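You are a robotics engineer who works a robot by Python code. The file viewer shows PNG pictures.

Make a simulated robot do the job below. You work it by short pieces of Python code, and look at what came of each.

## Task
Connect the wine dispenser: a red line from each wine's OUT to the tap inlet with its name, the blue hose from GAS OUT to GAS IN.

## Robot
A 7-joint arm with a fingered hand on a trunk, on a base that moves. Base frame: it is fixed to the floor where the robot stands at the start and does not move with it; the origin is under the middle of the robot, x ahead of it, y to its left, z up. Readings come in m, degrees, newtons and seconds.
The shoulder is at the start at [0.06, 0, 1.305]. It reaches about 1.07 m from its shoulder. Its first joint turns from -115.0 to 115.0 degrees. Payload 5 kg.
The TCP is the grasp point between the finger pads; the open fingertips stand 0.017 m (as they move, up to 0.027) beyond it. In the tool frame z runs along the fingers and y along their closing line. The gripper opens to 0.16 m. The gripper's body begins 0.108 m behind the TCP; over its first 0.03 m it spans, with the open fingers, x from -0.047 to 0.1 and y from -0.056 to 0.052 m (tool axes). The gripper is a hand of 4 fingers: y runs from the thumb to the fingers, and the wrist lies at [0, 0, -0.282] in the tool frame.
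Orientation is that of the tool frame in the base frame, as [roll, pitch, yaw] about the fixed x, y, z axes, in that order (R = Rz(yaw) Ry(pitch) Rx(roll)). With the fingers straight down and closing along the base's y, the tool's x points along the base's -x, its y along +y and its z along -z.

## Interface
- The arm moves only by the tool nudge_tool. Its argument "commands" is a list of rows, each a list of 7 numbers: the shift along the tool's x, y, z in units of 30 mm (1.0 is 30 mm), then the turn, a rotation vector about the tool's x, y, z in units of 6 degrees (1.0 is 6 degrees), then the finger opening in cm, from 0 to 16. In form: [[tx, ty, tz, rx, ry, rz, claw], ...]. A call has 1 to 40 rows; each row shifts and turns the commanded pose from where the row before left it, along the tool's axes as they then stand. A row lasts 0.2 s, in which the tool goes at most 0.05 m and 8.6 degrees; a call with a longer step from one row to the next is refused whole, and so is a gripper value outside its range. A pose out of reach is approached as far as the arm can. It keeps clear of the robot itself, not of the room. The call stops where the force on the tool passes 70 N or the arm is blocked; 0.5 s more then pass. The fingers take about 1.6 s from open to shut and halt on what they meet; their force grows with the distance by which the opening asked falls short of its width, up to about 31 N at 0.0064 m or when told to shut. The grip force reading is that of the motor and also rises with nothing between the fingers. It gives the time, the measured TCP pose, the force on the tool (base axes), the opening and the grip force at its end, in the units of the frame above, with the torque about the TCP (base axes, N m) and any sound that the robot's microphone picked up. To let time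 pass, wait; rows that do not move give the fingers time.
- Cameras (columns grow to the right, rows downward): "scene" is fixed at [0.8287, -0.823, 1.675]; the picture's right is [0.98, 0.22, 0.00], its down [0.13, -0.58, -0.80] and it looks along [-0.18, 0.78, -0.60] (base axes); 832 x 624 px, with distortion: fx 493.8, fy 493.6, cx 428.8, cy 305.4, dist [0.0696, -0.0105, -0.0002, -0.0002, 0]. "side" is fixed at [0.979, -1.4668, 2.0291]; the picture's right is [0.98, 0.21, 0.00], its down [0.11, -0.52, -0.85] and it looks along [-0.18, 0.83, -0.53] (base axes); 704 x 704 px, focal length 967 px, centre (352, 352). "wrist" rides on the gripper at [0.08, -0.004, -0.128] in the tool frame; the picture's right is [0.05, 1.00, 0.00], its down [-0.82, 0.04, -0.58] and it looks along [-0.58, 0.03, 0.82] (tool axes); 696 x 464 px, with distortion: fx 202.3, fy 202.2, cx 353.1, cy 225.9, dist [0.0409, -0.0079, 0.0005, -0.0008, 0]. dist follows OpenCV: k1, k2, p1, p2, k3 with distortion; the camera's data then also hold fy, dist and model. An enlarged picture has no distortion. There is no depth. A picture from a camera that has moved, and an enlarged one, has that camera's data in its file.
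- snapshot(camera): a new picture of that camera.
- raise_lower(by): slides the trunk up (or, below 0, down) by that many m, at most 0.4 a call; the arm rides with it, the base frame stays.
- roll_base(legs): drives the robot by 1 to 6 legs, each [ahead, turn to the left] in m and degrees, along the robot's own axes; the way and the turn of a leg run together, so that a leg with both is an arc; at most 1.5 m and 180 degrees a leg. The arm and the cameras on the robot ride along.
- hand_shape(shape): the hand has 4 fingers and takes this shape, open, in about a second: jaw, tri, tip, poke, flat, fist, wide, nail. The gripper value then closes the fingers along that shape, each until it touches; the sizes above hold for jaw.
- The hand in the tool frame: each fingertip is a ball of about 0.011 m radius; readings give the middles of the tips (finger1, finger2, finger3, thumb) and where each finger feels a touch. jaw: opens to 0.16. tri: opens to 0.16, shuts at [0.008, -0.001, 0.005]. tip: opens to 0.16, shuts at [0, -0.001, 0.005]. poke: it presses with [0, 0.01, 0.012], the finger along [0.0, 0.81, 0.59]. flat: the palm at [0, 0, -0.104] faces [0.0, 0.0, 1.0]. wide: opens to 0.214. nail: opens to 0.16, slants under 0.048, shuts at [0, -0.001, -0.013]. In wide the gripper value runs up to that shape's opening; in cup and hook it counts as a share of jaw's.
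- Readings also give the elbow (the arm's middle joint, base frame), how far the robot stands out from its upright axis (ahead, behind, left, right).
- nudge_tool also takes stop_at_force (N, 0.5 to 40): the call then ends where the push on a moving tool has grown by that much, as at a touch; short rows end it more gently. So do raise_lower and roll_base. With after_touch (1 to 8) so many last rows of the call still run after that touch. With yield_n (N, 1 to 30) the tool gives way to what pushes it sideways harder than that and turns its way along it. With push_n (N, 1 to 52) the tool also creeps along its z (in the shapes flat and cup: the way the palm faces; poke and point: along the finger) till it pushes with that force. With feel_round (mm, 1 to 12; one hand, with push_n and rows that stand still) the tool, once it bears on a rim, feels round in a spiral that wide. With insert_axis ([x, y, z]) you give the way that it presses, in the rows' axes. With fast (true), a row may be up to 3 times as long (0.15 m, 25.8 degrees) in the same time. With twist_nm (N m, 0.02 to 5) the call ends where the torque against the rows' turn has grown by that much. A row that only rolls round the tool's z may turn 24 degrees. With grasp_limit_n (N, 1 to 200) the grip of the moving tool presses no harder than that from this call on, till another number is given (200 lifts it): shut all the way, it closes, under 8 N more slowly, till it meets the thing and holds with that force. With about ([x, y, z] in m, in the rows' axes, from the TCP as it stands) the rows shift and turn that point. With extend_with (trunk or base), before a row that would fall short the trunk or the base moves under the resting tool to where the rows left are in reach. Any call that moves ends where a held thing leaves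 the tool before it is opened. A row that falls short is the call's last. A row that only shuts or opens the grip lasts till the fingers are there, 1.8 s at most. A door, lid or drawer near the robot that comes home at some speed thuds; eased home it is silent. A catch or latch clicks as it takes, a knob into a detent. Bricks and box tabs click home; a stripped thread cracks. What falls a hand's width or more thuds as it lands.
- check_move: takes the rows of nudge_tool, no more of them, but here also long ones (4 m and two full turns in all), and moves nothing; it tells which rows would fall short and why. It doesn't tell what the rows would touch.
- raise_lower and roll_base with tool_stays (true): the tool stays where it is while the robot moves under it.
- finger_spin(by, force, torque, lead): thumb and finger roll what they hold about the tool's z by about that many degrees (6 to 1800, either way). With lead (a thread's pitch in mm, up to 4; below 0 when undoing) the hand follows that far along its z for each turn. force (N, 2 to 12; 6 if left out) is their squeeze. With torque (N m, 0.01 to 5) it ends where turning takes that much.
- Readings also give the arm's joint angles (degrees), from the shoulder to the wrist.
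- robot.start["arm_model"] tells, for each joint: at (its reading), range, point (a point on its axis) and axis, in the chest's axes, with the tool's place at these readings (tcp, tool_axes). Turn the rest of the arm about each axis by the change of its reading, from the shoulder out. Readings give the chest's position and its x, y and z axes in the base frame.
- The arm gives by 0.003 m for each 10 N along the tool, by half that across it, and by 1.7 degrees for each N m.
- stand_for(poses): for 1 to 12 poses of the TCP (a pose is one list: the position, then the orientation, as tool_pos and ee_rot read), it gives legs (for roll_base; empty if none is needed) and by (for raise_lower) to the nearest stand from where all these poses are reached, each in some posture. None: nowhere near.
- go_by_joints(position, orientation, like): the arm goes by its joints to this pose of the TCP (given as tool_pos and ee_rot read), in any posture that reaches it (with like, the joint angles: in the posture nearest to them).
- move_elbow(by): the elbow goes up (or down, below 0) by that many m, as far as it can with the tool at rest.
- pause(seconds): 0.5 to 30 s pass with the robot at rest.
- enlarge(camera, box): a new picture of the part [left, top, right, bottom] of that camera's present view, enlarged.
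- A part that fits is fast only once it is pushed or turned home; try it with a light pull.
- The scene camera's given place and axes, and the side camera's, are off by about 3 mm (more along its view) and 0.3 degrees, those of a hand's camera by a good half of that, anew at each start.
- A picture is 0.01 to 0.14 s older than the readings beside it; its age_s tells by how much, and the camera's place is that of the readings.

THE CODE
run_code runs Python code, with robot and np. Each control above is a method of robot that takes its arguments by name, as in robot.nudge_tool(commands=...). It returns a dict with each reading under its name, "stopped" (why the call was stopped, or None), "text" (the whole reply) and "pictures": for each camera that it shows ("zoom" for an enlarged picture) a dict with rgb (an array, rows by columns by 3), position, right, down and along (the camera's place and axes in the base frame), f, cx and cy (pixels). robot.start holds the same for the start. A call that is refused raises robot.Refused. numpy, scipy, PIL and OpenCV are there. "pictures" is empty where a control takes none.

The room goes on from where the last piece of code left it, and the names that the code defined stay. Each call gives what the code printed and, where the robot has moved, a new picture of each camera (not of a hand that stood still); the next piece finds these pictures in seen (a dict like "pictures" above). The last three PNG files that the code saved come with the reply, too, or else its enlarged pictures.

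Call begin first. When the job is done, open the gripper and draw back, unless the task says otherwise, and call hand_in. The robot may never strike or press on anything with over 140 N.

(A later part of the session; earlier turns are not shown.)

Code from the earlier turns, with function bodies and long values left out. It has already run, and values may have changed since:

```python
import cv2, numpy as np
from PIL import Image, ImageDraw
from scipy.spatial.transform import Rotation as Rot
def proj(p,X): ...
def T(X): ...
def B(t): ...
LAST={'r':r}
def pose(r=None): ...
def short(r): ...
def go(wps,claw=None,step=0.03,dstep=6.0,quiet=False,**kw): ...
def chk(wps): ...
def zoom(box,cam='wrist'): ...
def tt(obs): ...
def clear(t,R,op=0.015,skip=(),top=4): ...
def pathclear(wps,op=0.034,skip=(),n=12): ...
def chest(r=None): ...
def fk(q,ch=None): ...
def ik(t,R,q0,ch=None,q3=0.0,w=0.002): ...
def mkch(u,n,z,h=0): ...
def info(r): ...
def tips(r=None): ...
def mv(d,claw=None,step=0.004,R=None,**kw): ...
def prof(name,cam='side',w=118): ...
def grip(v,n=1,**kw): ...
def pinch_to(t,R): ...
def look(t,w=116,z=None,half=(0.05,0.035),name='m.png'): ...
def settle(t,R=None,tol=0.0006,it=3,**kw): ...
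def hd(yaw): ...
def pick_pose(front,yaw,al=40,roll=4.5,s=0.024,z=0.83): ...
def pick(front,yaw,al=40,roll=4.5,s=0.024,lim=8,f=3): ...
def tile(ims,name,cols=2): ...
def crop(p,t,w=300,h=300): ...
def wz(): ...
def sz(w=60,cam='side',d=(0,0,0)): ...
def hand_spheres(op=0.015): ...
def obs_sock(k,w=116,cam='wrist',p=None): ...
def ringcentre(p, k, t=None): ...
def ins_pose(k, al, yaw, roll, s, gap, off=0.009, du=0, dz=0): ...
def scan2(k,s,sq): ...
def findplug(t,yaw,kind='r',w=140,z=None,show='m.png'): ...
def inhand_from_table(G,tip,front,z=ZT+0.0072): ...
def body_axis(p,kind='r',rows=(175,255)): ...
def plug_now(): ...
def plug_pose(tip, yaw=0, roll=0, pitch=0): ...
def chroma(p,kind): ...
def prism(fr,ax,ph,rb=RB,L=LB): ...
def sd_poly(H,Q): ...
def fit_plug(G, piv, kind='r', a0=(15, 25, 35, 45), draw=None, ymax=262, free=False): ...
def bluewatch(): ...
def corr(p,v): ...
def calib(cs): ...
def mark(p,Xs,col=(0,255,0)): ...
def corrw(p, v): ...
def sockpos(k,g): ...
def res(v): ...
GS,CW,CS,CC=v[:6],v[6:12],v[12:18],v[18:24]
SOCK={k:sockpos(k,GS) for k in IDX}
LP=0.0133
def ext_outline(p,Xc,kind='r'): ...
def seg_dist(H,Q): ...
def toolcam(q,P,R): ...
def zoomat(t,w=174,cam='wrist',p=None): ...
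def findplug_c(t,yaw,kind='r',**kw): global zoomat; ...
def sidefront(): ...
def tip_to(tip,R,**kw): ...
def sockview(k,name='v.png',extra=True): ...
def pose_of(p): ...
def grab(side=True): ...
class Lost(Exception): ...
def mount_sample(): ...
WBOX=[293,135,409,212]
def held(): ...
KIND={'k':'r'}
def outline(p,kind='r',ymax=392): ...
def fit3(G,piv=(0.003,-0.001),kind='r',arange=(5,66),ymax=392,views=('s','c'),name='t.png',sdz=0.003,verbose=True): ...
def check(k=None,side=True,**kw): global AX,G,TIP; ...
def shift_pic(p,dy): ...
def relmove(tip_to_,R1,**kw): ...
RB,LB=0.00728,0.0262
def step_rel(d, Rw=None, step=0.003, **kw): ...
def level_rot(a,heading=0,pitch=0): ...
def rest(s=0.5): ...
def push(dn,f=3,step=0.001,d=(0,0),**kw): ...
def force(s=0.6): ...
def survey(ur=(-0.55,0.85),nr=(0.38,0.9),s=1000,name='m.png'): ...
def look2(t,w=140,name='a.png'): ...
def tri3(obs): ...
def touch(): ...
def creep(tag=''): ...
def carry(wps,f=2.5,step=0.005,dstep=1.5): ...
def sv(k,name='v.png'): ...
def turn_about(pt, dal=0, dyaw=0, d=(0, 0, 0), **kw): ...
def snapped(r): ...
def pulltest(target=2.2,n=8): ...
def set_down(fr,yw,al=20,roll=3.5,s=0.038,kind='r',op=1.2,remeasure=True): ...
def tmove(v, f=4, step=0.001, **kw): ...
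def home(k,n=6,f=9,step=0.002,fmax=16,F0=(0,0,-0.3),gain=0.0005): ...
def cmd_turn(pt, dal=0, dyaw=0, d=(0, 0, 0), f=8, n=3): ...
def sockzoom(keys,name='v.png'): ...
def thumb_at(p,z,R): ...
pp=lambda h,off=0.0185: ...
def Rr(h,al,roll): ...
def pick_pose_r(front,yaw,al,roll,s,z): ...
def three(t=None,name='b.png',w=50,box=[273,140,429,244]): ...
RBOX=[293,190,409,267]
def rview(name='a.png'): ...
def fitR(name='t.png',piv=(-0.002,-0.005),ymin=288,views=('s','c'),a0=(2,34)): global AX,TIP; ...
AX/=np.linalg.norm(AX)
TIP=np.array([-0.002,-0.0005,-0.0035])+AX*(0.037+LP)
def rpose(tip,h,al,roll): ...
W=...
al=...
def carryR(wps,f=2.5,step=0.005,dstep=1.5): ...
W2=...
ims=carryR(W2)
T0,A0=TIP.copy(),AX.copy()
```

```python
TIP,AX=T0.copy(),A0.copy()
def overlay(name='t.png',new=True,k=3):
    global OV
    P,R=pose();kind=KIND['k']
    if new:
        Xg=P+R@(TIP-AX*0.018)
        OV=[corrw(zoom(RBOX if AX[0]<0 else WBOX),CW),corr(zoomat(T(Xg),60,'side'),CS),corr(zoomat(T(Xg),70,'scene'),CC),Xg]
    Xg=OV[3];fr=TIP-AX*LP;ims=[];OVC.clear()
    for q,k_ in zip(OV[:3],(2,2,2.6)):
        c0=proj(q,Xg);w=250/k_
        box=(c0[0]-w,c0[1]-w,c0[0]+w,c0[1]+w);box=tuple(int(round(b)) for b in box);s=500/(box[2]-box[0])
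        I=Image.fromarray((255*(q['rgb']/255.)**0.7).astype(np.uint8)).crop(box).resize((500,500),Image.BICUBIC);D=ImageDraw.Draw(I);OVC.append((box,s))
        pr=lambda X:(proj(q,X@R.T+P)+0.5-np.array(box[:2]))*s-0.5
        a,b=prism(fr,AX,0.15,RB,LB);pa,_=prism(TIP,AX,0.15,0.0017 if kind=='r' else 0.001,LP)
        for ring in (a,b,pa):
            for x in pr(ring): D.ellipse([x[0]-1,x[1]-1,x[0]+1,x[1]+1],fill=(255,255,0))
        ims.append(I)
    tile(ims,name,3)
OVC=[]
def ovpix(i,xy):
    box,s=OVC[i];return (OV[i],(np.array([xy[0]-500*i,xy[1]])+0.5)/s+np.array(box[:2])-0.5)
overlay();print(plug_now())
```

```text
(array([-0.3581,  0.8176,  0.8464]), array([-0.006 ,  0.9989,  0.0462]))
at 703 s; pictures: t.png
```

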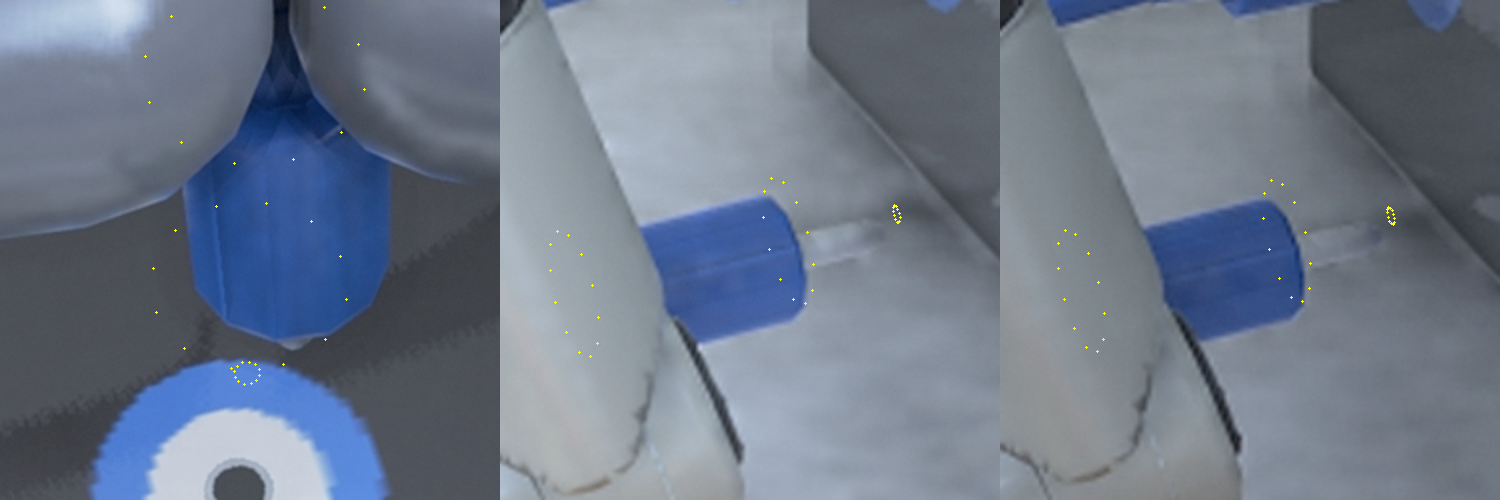

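```python
tp,res=tri3([ovpix(0,(293,338)),ovpix(1,(884,231)),ovpix(2,(1380,233))]);print(tp,res)
fp,res=tri3([ovpix(0,(289,268)),ovpix(1,(783,258)),ovpix(2,(1284,259))]);print(fp,res,np.linalg.norm(tp-fp))
P,R=pose();TIP=R.T@(B(tp)-P);AX=np.array([-np.cos(np.radians(19.5)),0.045,np.sin(np.radians(19.5))]);AX/=np.linalg.norm(AX)
print(TIP,plug_now());overlay(new=False)
```

```text
[-0.3624  0.8181  0.8434] [array([-2.4, -3.6]), array([ 1.3, -4.9]), array([ 0.5, -3.9])]
[-0.3613  0.8055  0.8436] [array([-3.4, -5.4]), array([ 2.1, -6.9]), array([ 0.8, -5.6])] 0.01270324250715084
[-0.0488  0.0037  0.0161] (array([-0.3624,  0.8181,  0.8434]), array([-0.0377,  0.9989,  0.0289]))
at 703 s; pictures: t.png
```

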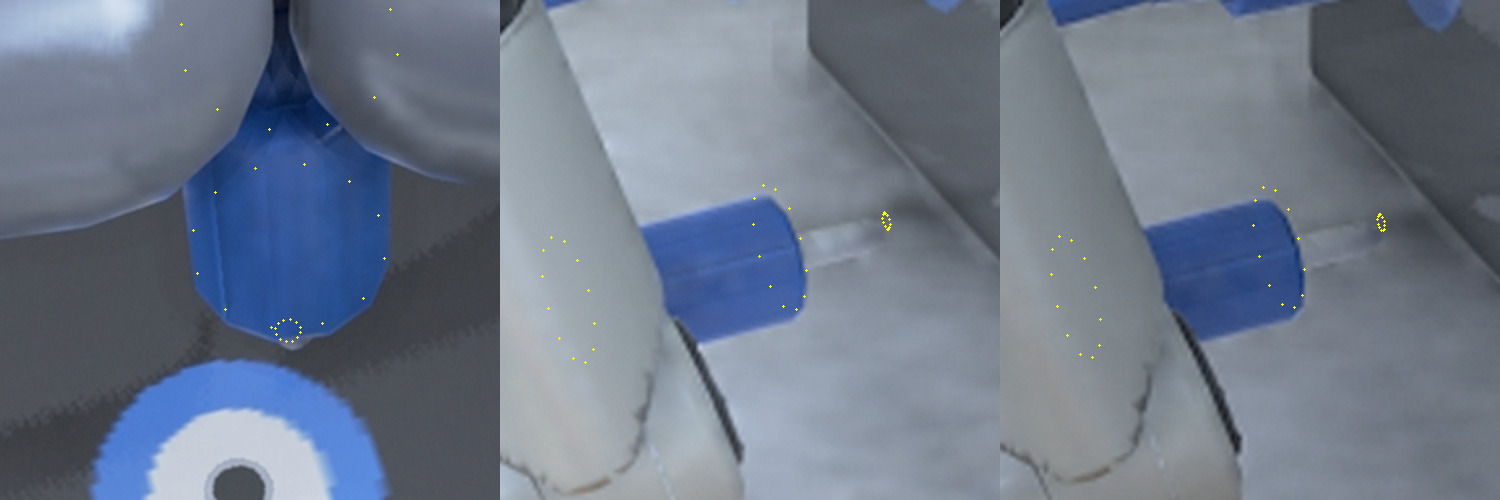

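```python
def plug_pose_r(tip,yaw=0,roll=0,pitch=0):
    y=np.array([0,1.,0]);y=y-AX*(y@AX);y/=np.linalg.norm(y)
    Ft=np.array([AX,y,np.cross(AX,y)]).T
    a=B(hd(yaw)*np.cos(np.radians(pitch))+np.array([0,0,np.sin(np.radians(pitch))]));yw_=B(hd(yaw+90))
    yw_=Rot.from_rotvec(a*np.radians(roll)).apply(yw_)
    R=np.array([a,yw_,np.cross(a,yw_)]).T@Ft.T
    return np.array(tip)-T(R@TIP),R
for roll in (18,22,25,28):
    for h in (0,1.5,3):
        t,R=plug_pose_r(SOCK['GI']+[0,LP+0.002,0],h,roll,0);print(roll,h,t,T(R[:,1]),clear(t,R,0.0))
```

```text
18 0 [-0.3578  0.8223  0.8358] [-0.9501  0.045   0.3087] [(-5.3, 'panel', 'f3'), (11.6, 'cab', 'box'), (17.0, 'board1', 'thumb'), (27.1, 'table', 'thumb')]
18 1.5 [-0.3564  0.8224  0.8358] [-0.9509  0.0201  0.3087] [(-2.5, 'panel', 'f3'), (10.5, 'cab', 'box'), (16.1, 'board1', 'thumb'), (27.1, 'table', 'thumb')]
18 3 [-0.3551  0.8224  0.8358] [-0.9511 -0.0048  0.3087] [(0.4, 'panel', 'f3'), (9.3, 'cab', 'box'), (15.5, 'board1', 'thumb'), (27.1, 'table', 'thumb')]
22 0 [-0.3579  0.8223  0.8357] [-0.9262  0.045   0.3742] [(-1.5, 'panel', 'f3'), (11.6, 'cab', 'box'), (11.9, 'board1', 'thumb'), (24.2, 'table', 'thumb')]
22 1.5 [-0.3565  0.8224  0.8357] [-0.9271  0.0207  0.3742] [(0.4, 'panel', 'f3'), (10.2, 'cab', 'box'), (11.1, 'board1', 'thumb'), (24.2, 'table', 'thumb')]
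22 3 [-0.3552  0.8224  0.8357] [-0.9273 -0.0036  0.3742] [(2.5, 'panel', 'f3'), (8.8, 'cab', 'box'), (10.5, 'board1', 'thumb'), (24.2, 'table', 'thumb')]
25 0 [-0.358   0.8223  0.8356] [-0.9054  0.045   0.4222] [(3.2, 'panel', 'f3'), (8.5, 'board1', 'thumb'), (11.6, 'cab', 'box'), (22.0, 'table', 'thumb')]
25 1.5 [-0.3566  0.8223  0.8356] [-0.9063  0.0212  0.4222] [(4.5, 'panel', 'f3'), (7.6, 'board1', 'thumb'), (10.1, 'cab', 'box'), (22.0, 'table', 'thumb')]
25 3 [-0.3553  0.8224  0.8356] [-0.9065 -0.0025  0.4222] [(6.0, 'panel', 'f3'), (7.0, 'board1', 'thumb'), (8.4, 'cab', 'box'), (22.0, 'table', 'thumb')]
28 0 [-0.3581  0.8223  0.8356] [-0.8821  0.045   0.469 ] [(5.4, 'board1', 'thumb'), (8.1, 'panel', 'f3'), (11.6, 'cab', 'box'), (19.7, 'table', 'thumb')]
28 1.5 [-0.3567  0.8223  0.8356] [-0.8829  0.0218  0.469 ] [(4.5, 'board1', 'thumb'), (9.0, 'panel', 'f3'), (9.9, 'cab', 'box'), (19.7, 'table', 'thumb')]
28 3 [-0.3554  0.8224  0.8356] [-0.8832 -0.0013  0.469 ] [(4.0, 'board1', 'thumb'), (8.1, 'cab', 'box'), (10.1, 'panel', 'f3'), (19.7, 'table', 'thumb')]
at 703 s; pictures: none, as the robot has not moved
```

```python
w=plug_pose_r(SOCK['GI']+[0,-0.02,0],0.5,26,0);pathclear([w],0.0)
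go([w],step=0.003,dstep=1.5,stop_at_force=2.5)
w=plug_pose_r(SOCK['GI']+[0,-0.007,0],0.5,26,0)
go([w],step=0.002,dstep=1.5,stop_at_force=2.5,quiet=True);settle(*w,stop_at_force=2.5,step=0.002);force()
print(plug_now());overlay();sv('GI')
```

```text
clear [(6.4, 'board1', 'thumb')]
t 705.0 stop: None | T [-0.3582  0.7875  0.8355] z [-0.4021  0.3279 -0.8549] x [-0.1766 -0.9439 -0.279 ] | F [ 0.4 -0.2  0.5] open 0.0 gf 4.4 q [-13.2, 33.0, 18.1, 90.6, -1.6, 34.2, -72.7]
    touch: [-, [-0.0031, 0.0016, -0.0059], -, [-0.0024, -0.0053, -0.007]]
t 708.9 stop: None | T [-0.3581  0.8022  0.8357] z [-0.4068  0.3259 -0.8534] x [-0.1785 -0.9445 -0.2756] | F [ 0.6  0.3 -0.4] open 0.0 gf 4.0 q [-12.6, 34.7, 18.3, 87.9, -2.0, 35.6, -73.8]
    touch: [-, [-0.0032, 0.0019, -0.0063], -, [-0.0017, -0.0043, -0.0074]]
   at [-0.3584  0.8019  0.8358] mean F [-0.  -0.1 -0.2] torque [-0.01 -0.01  0.01] gf 4.3 ['touch: [-, [-0.0034, 0.0021, -0.0061], -, [-0.0021, -0.0034, -0.0065]]']
(array([-0.3596,  0.8534,  0.8371]), array([-0.0079,  1.    , -0.0051]))
at 709 s; pictures: scene, wrist, side, t.png, v.png
```

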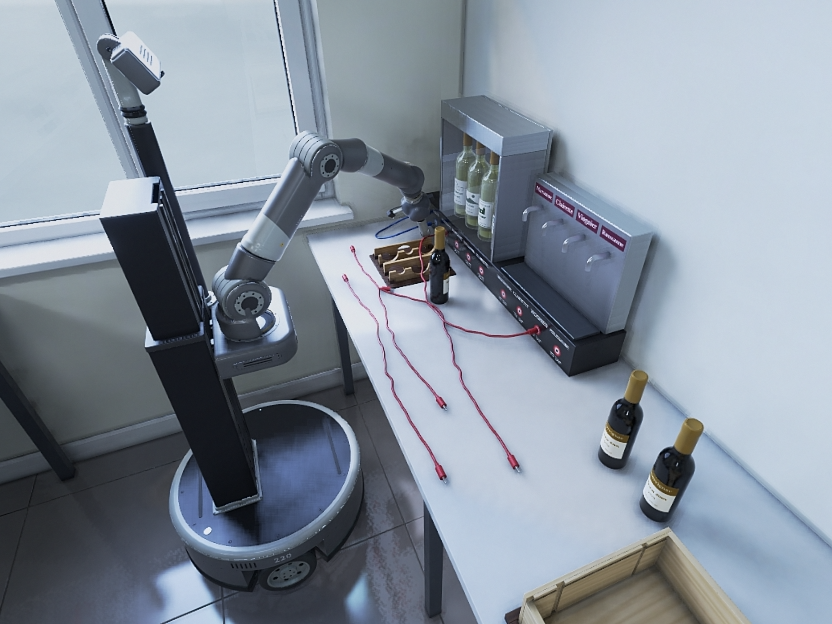

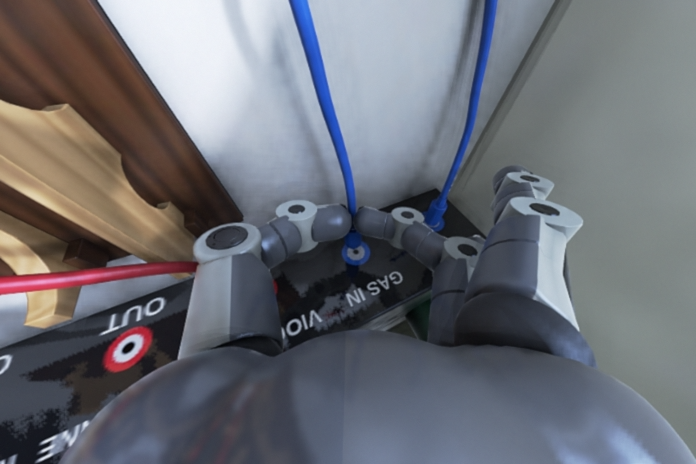

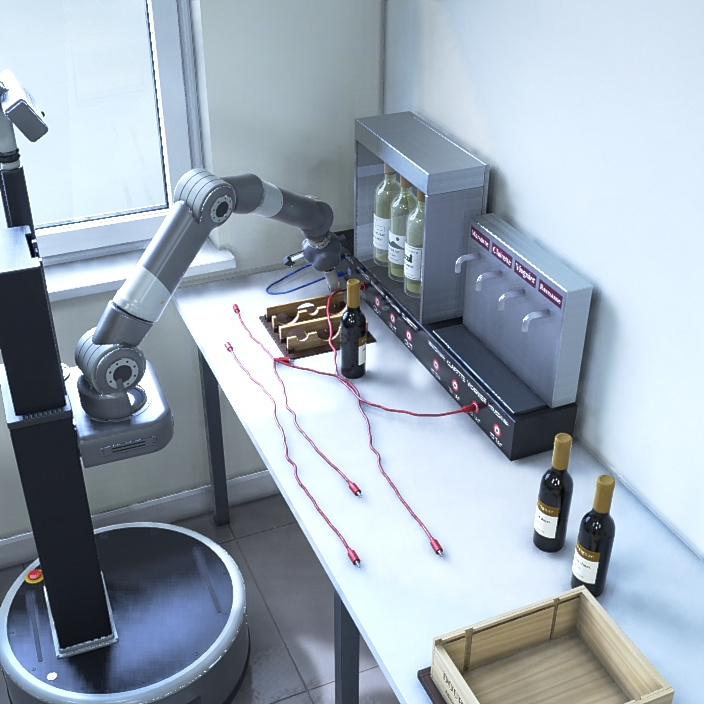

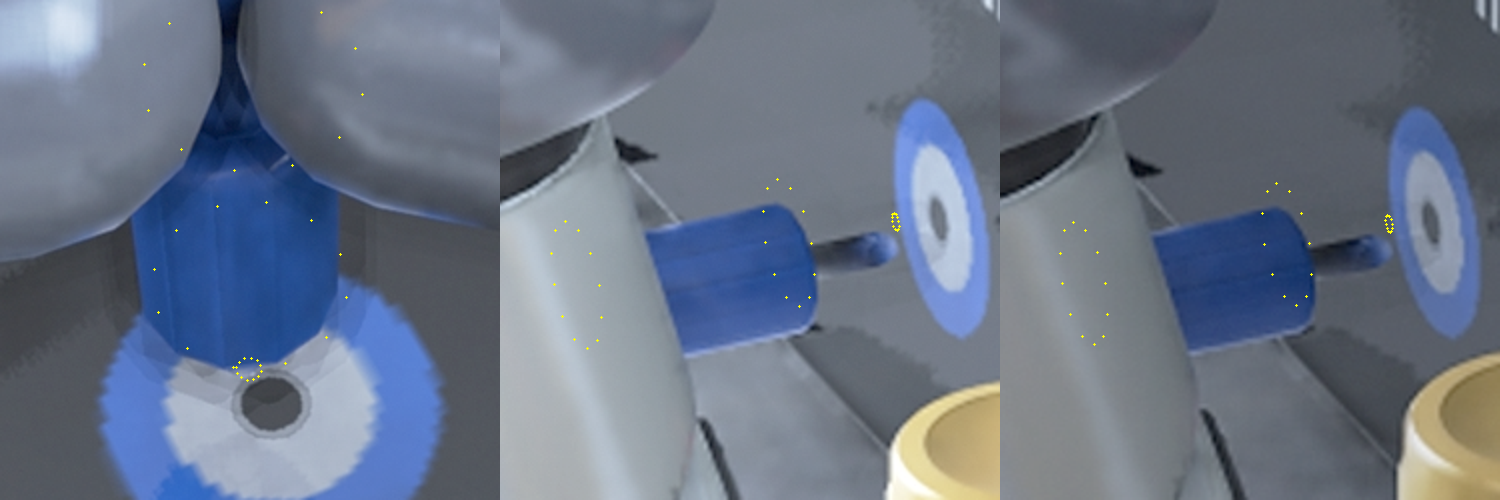

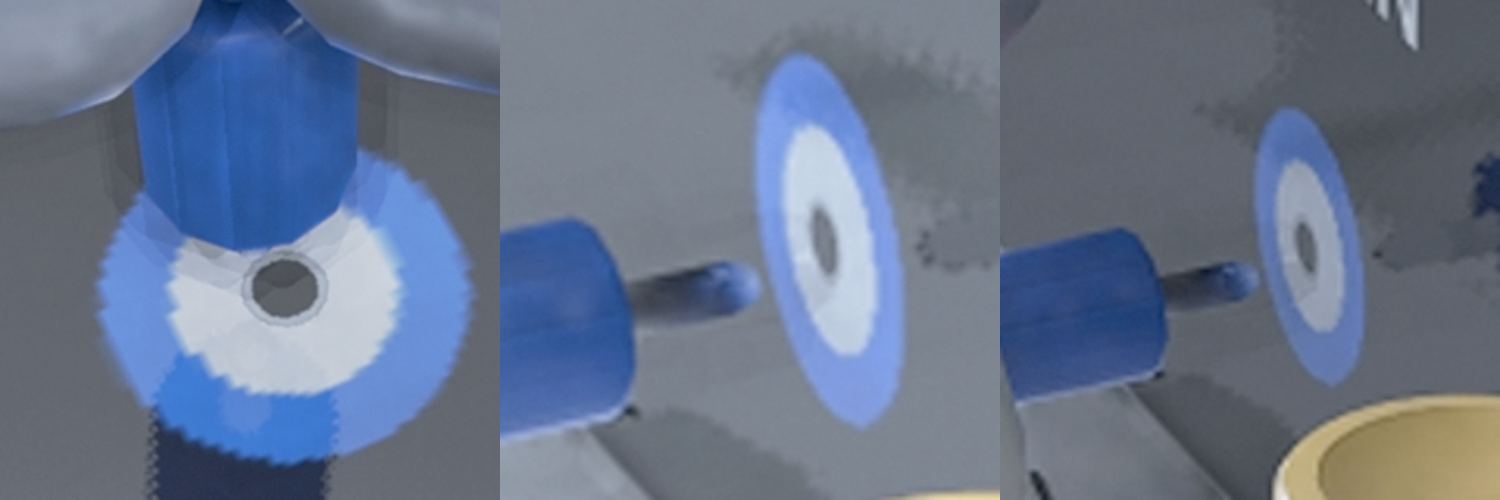

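```python
tp,res=tri3([ovpix(0,(243,360)),ovpix(1,(895,246)),ovpix(2,(1389,249))]);print(tp,res)
hp,res=tri3([ovpix(0,(272,404)),ovpix(1,(938,219)),ovpix(2,(1431,224))]);print(hp,res,SOCK['GI'])
d=hp-tp;print(d)
tmove([d[0],0.002,d[2]],2.5);force();overlay();sv('GI')
```

```text
[-0.3594  0.8535  0.8354] [array([-2.7, -3. ]), array([ 1.2, -5.1]), array([ 0.6, -4.3])]
[-0.3613  0.8597  0.8369] [array([-3.1, -3.4]), array([ 1.4, -5.9]), array([ 0.4, -5.2])] [-0.3587  0.8586  0.8372]
[-0.0019  0.0062  0.0015]
   at [-0.3612  0.8031  0.8368] mean F [-0.2 -0.1 -0.2] torque [ 0.   -0.01  0.03] gf 4.0 ['touch: [-, [-0.0021, 0.0015, -0.0051], -, [-0.002, -0.004, -0.0062]]']
at 711 s; pictures: scene, wrist, side, t.png, v.png
```

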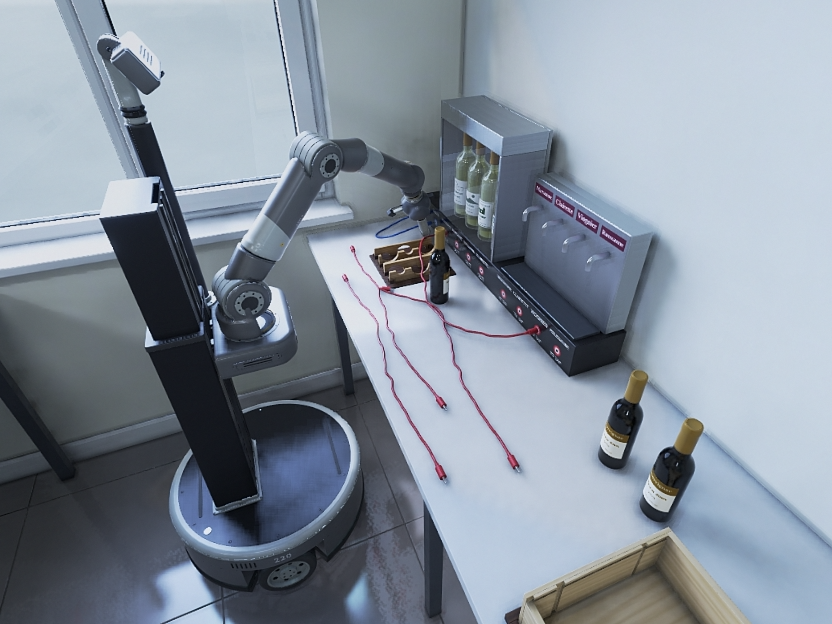

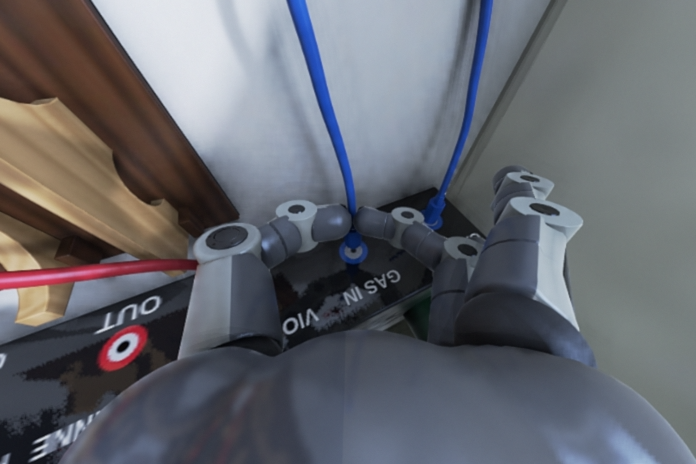

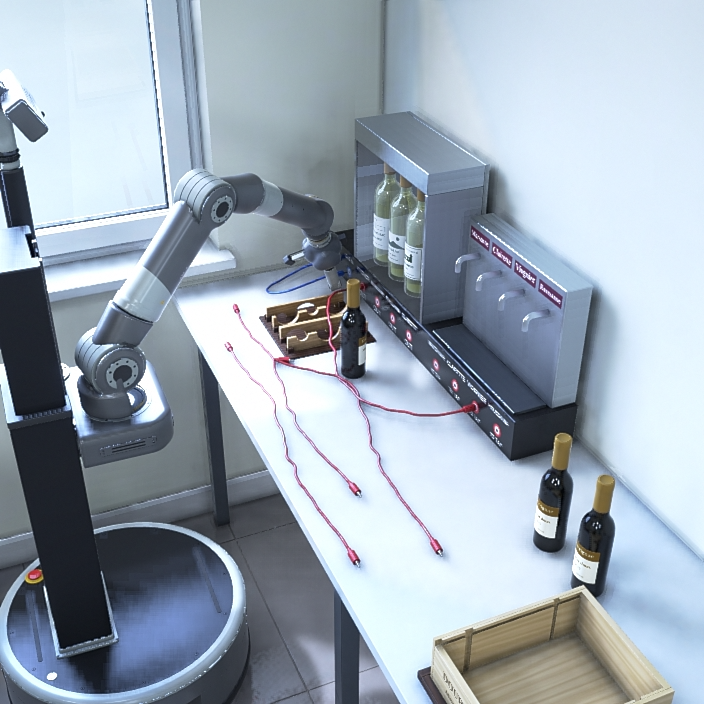

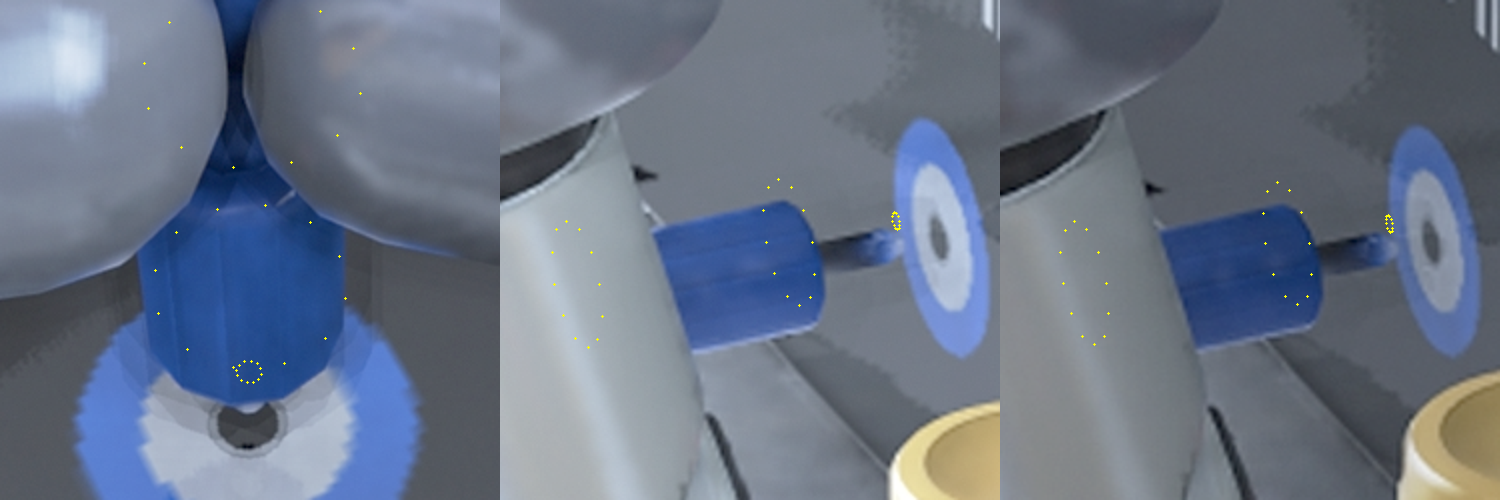

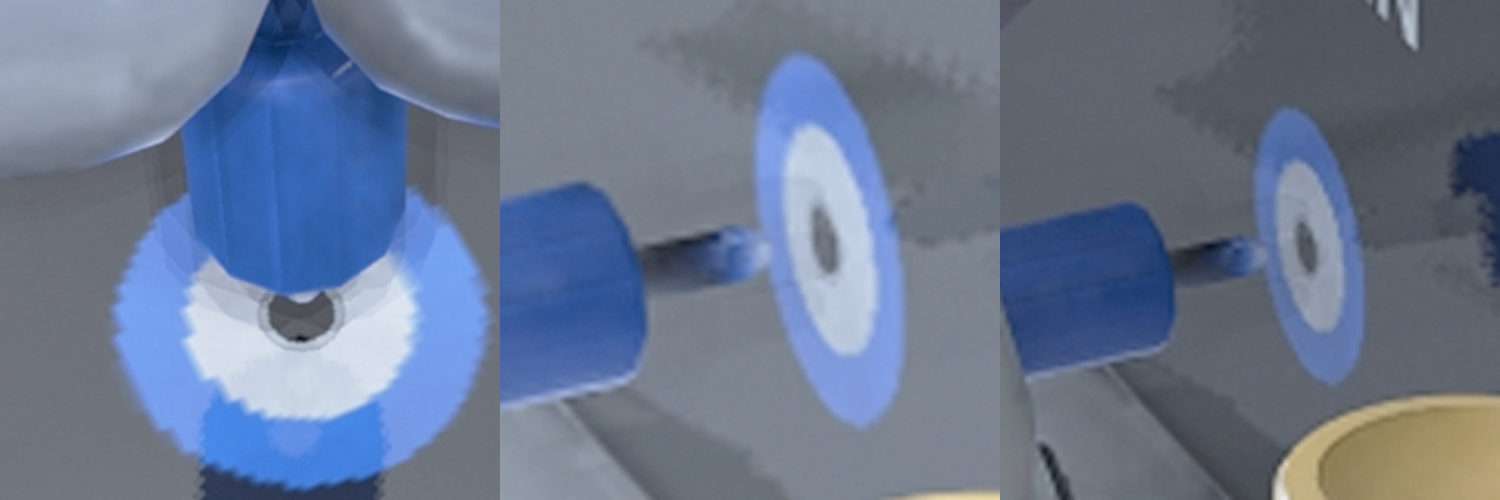

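```python
push(0.009,2.5,step=0.0008);force();overlay();sv('GI')
```

```text
t 714.0 stop: None | T [-0.3578  0.8115  0.8381] z [-0.4089  0.3253 -0.8526] x [-0.1768 -0.9449 -0.2756] | F [ 0.2 -2.2 -0.2] open 0.0 gf 4.4 q [-12.6, 35.9, 18.1, 85.6, -2.6, 37.0, -74.3]
    touch: [-, [-0.0037, 0.0034, -0.0034], -, [-0.0027, -0.0056, -0.0069]]
   at [-0.3576  0.8115  0.8382] mean F [ 0.2 -1.9  0. ] torque [-0.03 -0.01  0.04] gf 4.1 ['touch: [-, [-0.0038, 0.0027, -0.0039], -, [-0.0022, -0.0049, -0.007]]']
at 715 s; pictures: scene, wrist, side, t.png, v.png
```

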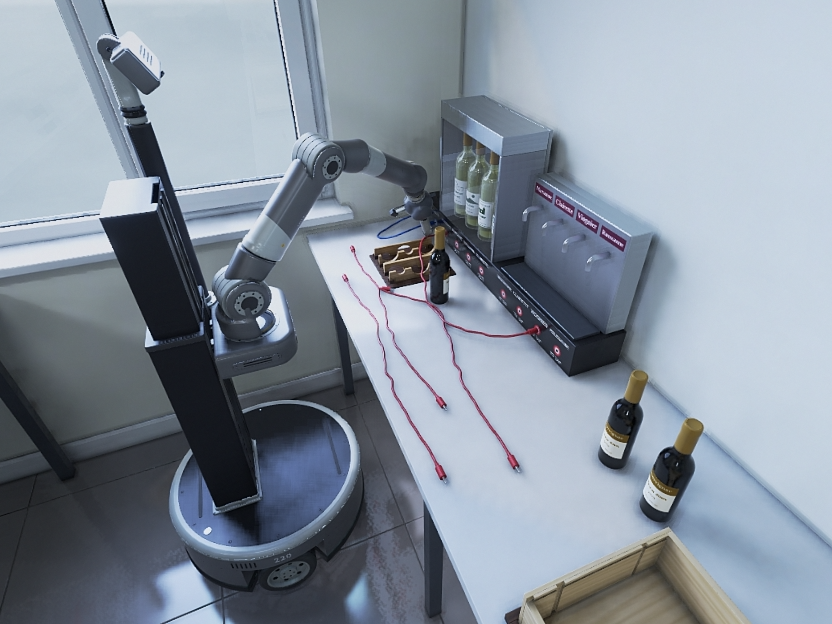

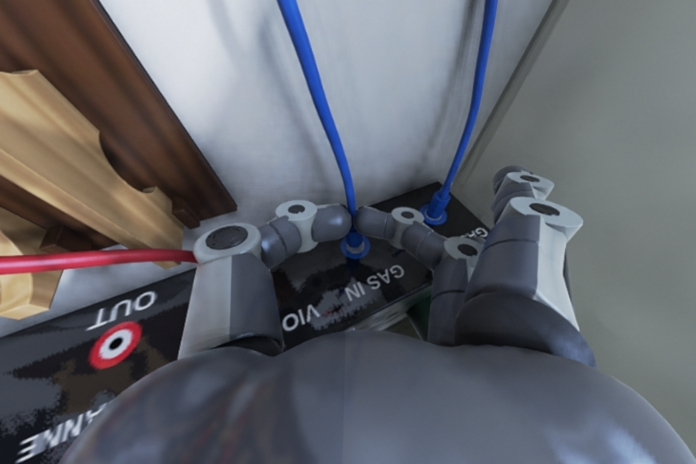

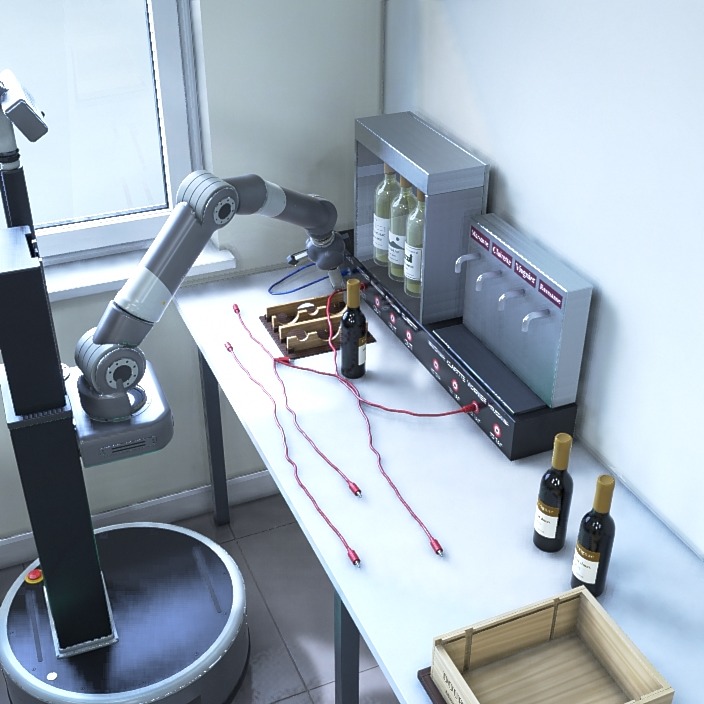

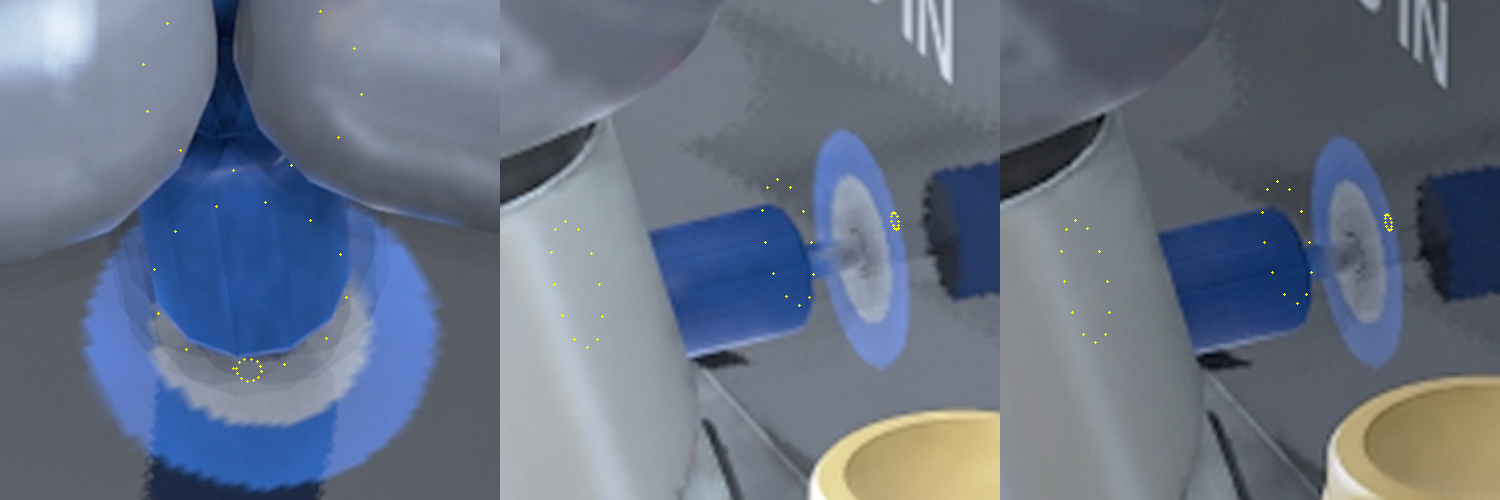

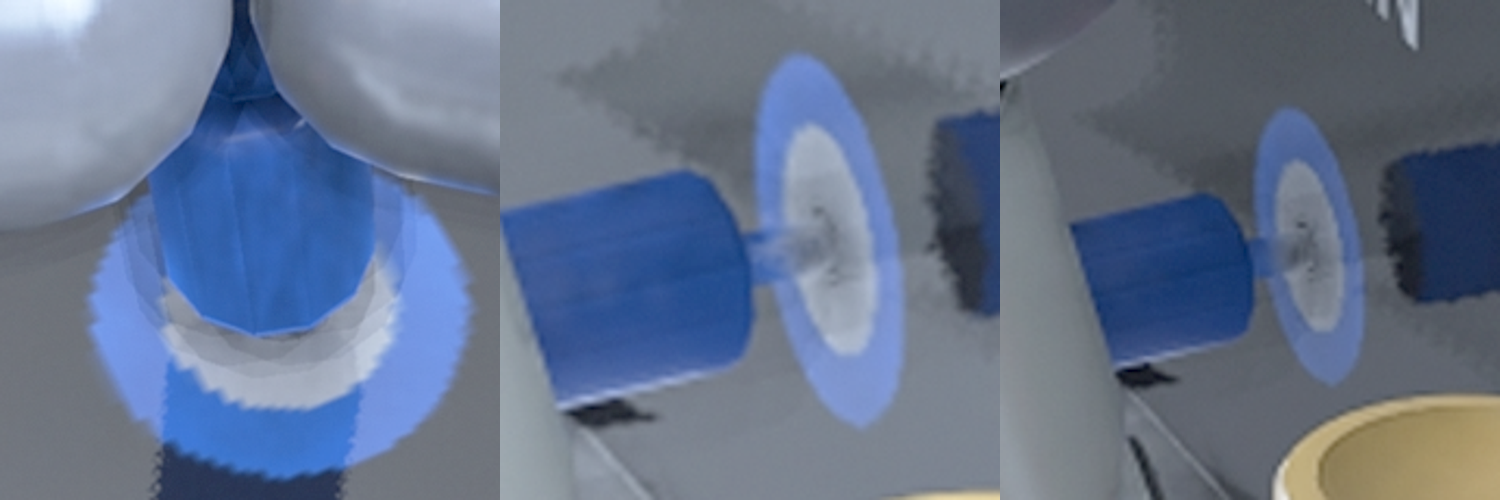

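```python
tmove([-0.002,0,-0.0005],3);force();sv('GI','a.png')
ok=home('GI',5);sv('GI')
```

```text
at [-0.3605  0.8111  0.8374] mean F [ 0.7 -1.   0.1] torque [ 0.07 -0.01 -0.01] gf 4.2 ['touch: [-, [-0.0019, 0.002, -0.007], -, [-0.0026, -0.0046, -0.0075]]']
   step [0. 2. 0.]   at [-0.3607  0.8141  0.8378] mean F [ 0.7 -3.4 -0.4] torque [ 0.03  0.03 -0.07] gf 4.9 ['touch: [-, [-0.0011, 0.0016, -0.0068], -, [-0.0026, -0.0055, -0.0063]]']
   step [ 0.1  2.  -0. ]   at [-0.3617  0.8146  0.8378] mean F [ 0.5 -3.2  0.1] torque [ 0.03 -0.01 -0.04] gf 4.7 ['touch: [-, [-0.0009, 0.0025, -0.0074], -, [-0.003, -0.005, -0.0061]]']
   step [0. 2. 0.]   at [-0.3607  0.8155  0.8363] mean F [ 0.2 -5.4 -0.2] torque [ 0.05 -0.03  0.08] gf 4.6 ['touch: [-, [-0.0007, 0.0021, -0.0065], [-0.0388, 0.1105, 0.0003], [-0.0028, -0.0052, -0.0054]]']
   step [0. 2. 0.]   at [-0.363   0.817   0.8367] mean F [ 0.7 -8.1  0.4] torque [0.24 0.12 0.23] gf 8.6 ['touch: [-, [-0.0027, 0.0016, -0.0056], [-0.0394, 0.1038, 0.0024], [-0.0062, -0.0048, -0.003]]']
   step [0.1 2.  0.1]   at [-0.3634  0.8174  0.8365] mean F [  0.5 -11.8   0.8] torque [0.35 0.07 0.44] gf 9.7 ['touch: [-, [-0.0008, 0.0026, -0.0058], [-0.0379, 0.1007, 0.0048], [-0.0068, -0.0048, -0.0042]]']
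at 725 s; pictures: scene, wrist, side, a.png, v.png
```

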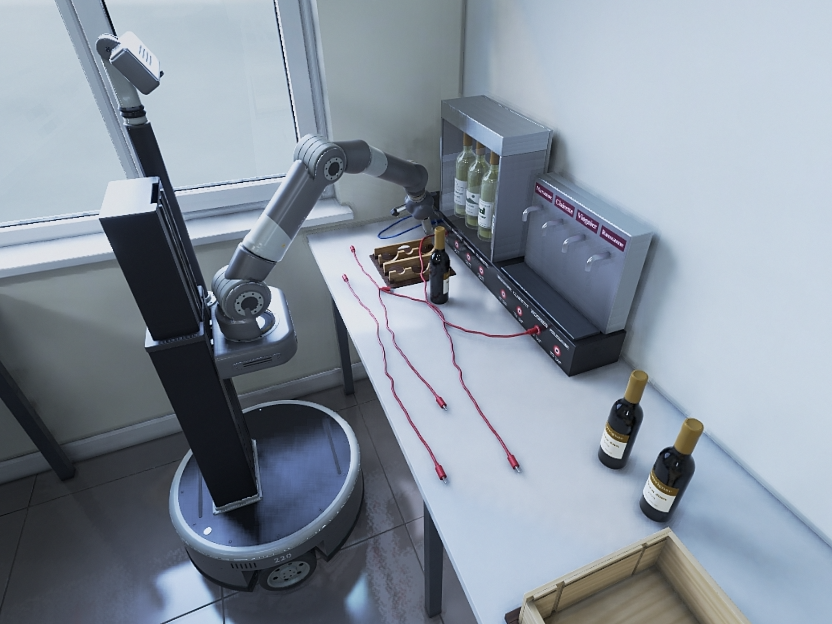

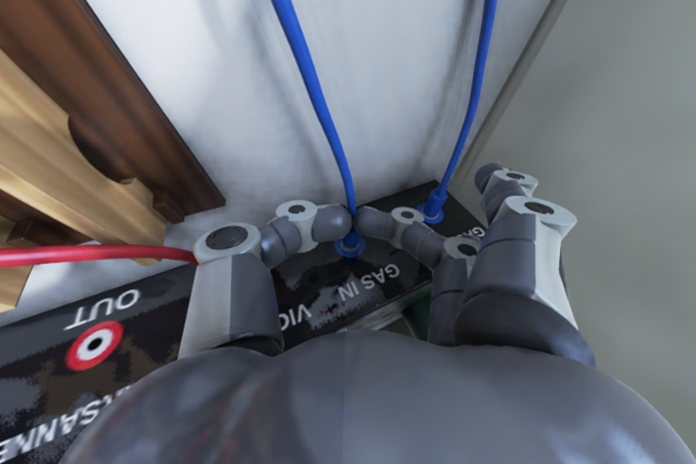

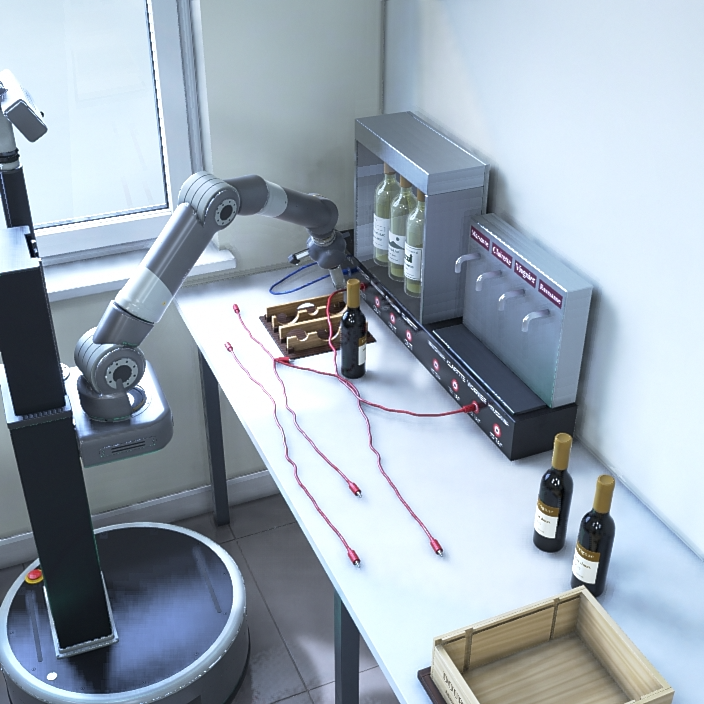

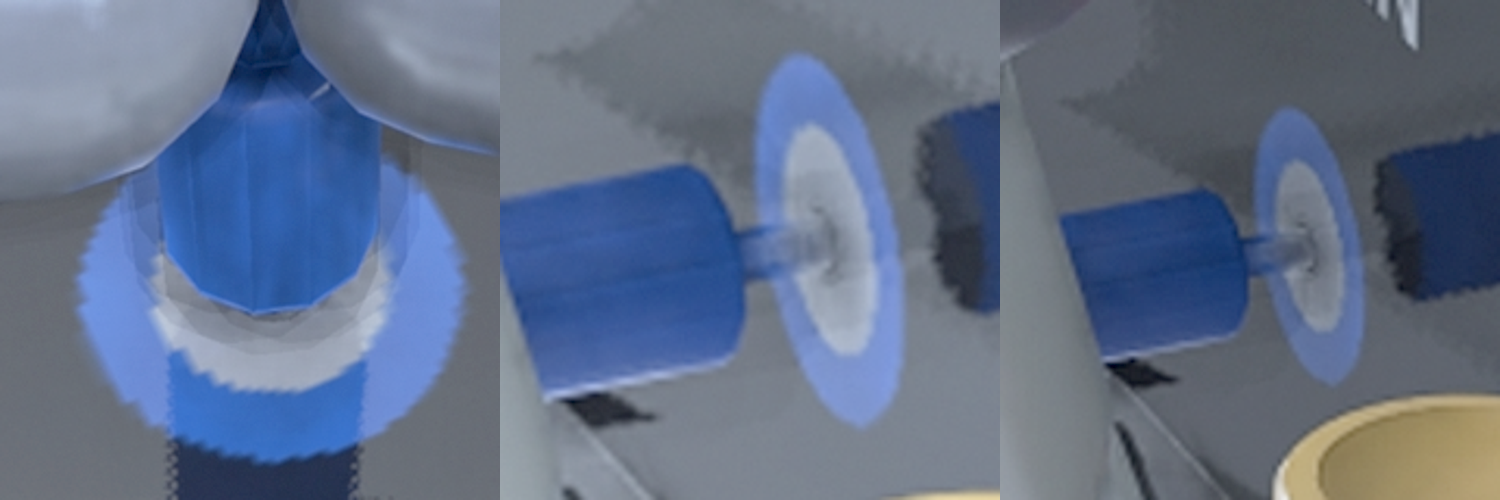

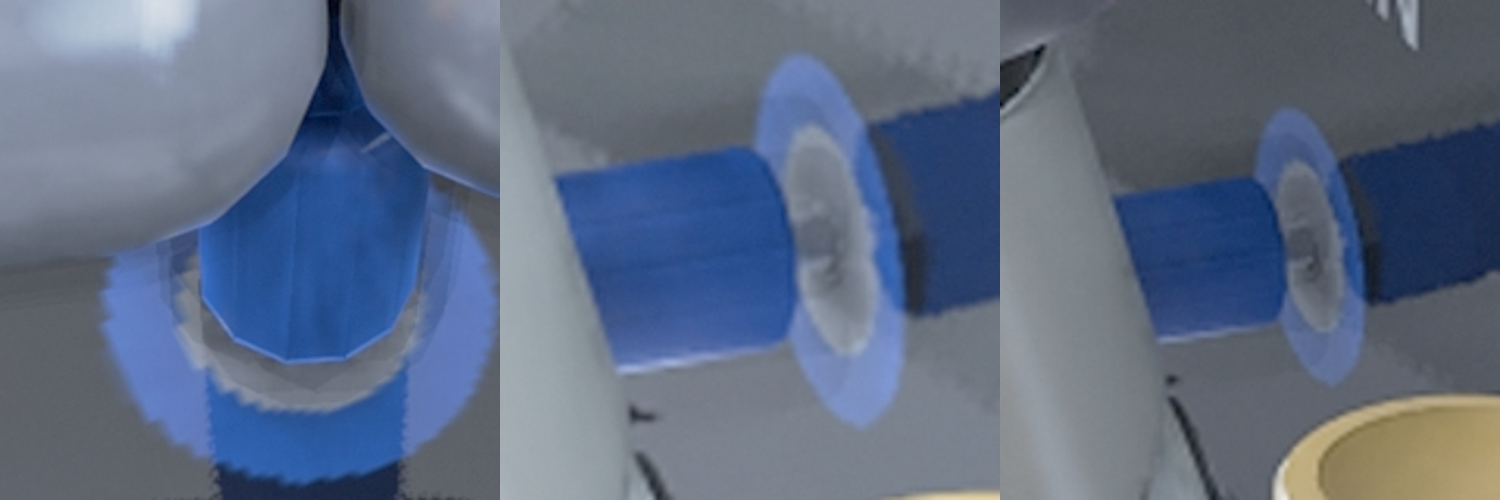

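```python
P,R=pose();print(T(P+R@np.array([-0.0379,0.1007,0.0048])),T(P+R@np.array([-0.0388,0.1105,0.0003])),tips());short(LAST['r'])
tmove([0.001,-0.0055,0],12);force();short(LAST['r']);print(tips())
P,R=pose();print(clear(T(P)+[0,0.007,0],R,0.0))
sv('GI');look2([-0.42,0.83,0.87],110)
```

```text
[-0.4495  0.8568  0.8878] [-0.4563  0.8564  0.8962] [[-0.4543  0.7921  0.8665]
 [-0.3678  0.8138  0.8499]
 [-0.4488  0.8493  0.8877]
 [-0.3452  0.8124  0.8428]]
t 724.8 stop: None | T [-0.3634  0.8174  0.8365] z [-0.4127  0.3261 -0.8505] x [-0.1616 -0.9451 -0.284 ] | F [  0.4 -12.3   1. ] open 0.0 gf 9.7 q [-12.9, 36.9, 18.2, 84.1, -3.2, 37.3, -74.8]
    mean force: [-9.37, -7.24, 0.75] | touch: [-, [-0.0008, 0.0026, -0.0058], [-0.0379, 0.1007, 0.0048], [-0.0068, -0.0048, -0.0042]]
   at [-0.3607  0.8163  0.8379] mean F [-1.8 -1.7 -0.3] torque [ 0.19 -0.03  0.39] gf 9.0 ['touch: [-, [-0.0043, 0.0025, -0.0043], [-0.038, 0.1001, 0.0056], [-0.0045, -0.0043, -0.0036]]']
t 726.9 stop: None | T [-0.3607  0.8163  0.8379] z [-0.4047  0.3281 -0.8536] x [-0.1665 -0.9443 -0.284 ] | F [-3.3 -2.1 -0.3] open 0.0 gf 9.0 q [-12.9, 36.5, 18.0, 84.6, -3.3, 37.3, -74.5]
    mean force: [-2.46, 0.52, -0.31] | touch: [-, [-0.0043, 0.0025, -0.0043], [-0.038, 0.1001, 0.0056], [-0.0045, -0.0043, -0.0036]]
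[[-0.4521  0.7917  0.8673]
 [-0.3653  0.8127  0.8512]
 [-0.4464  0.8482  0.8877]
 [-0.3429  0.8115  0.8445]]
[(7.3, 'panel', 'f3'), (9.8, 'cab', 'box'), (11.2, 'board1', 'thumb'), (23.5, 'table', 'thumb')]
at 727 s; pictures: scene, wrist, side, v.png, a.png
```

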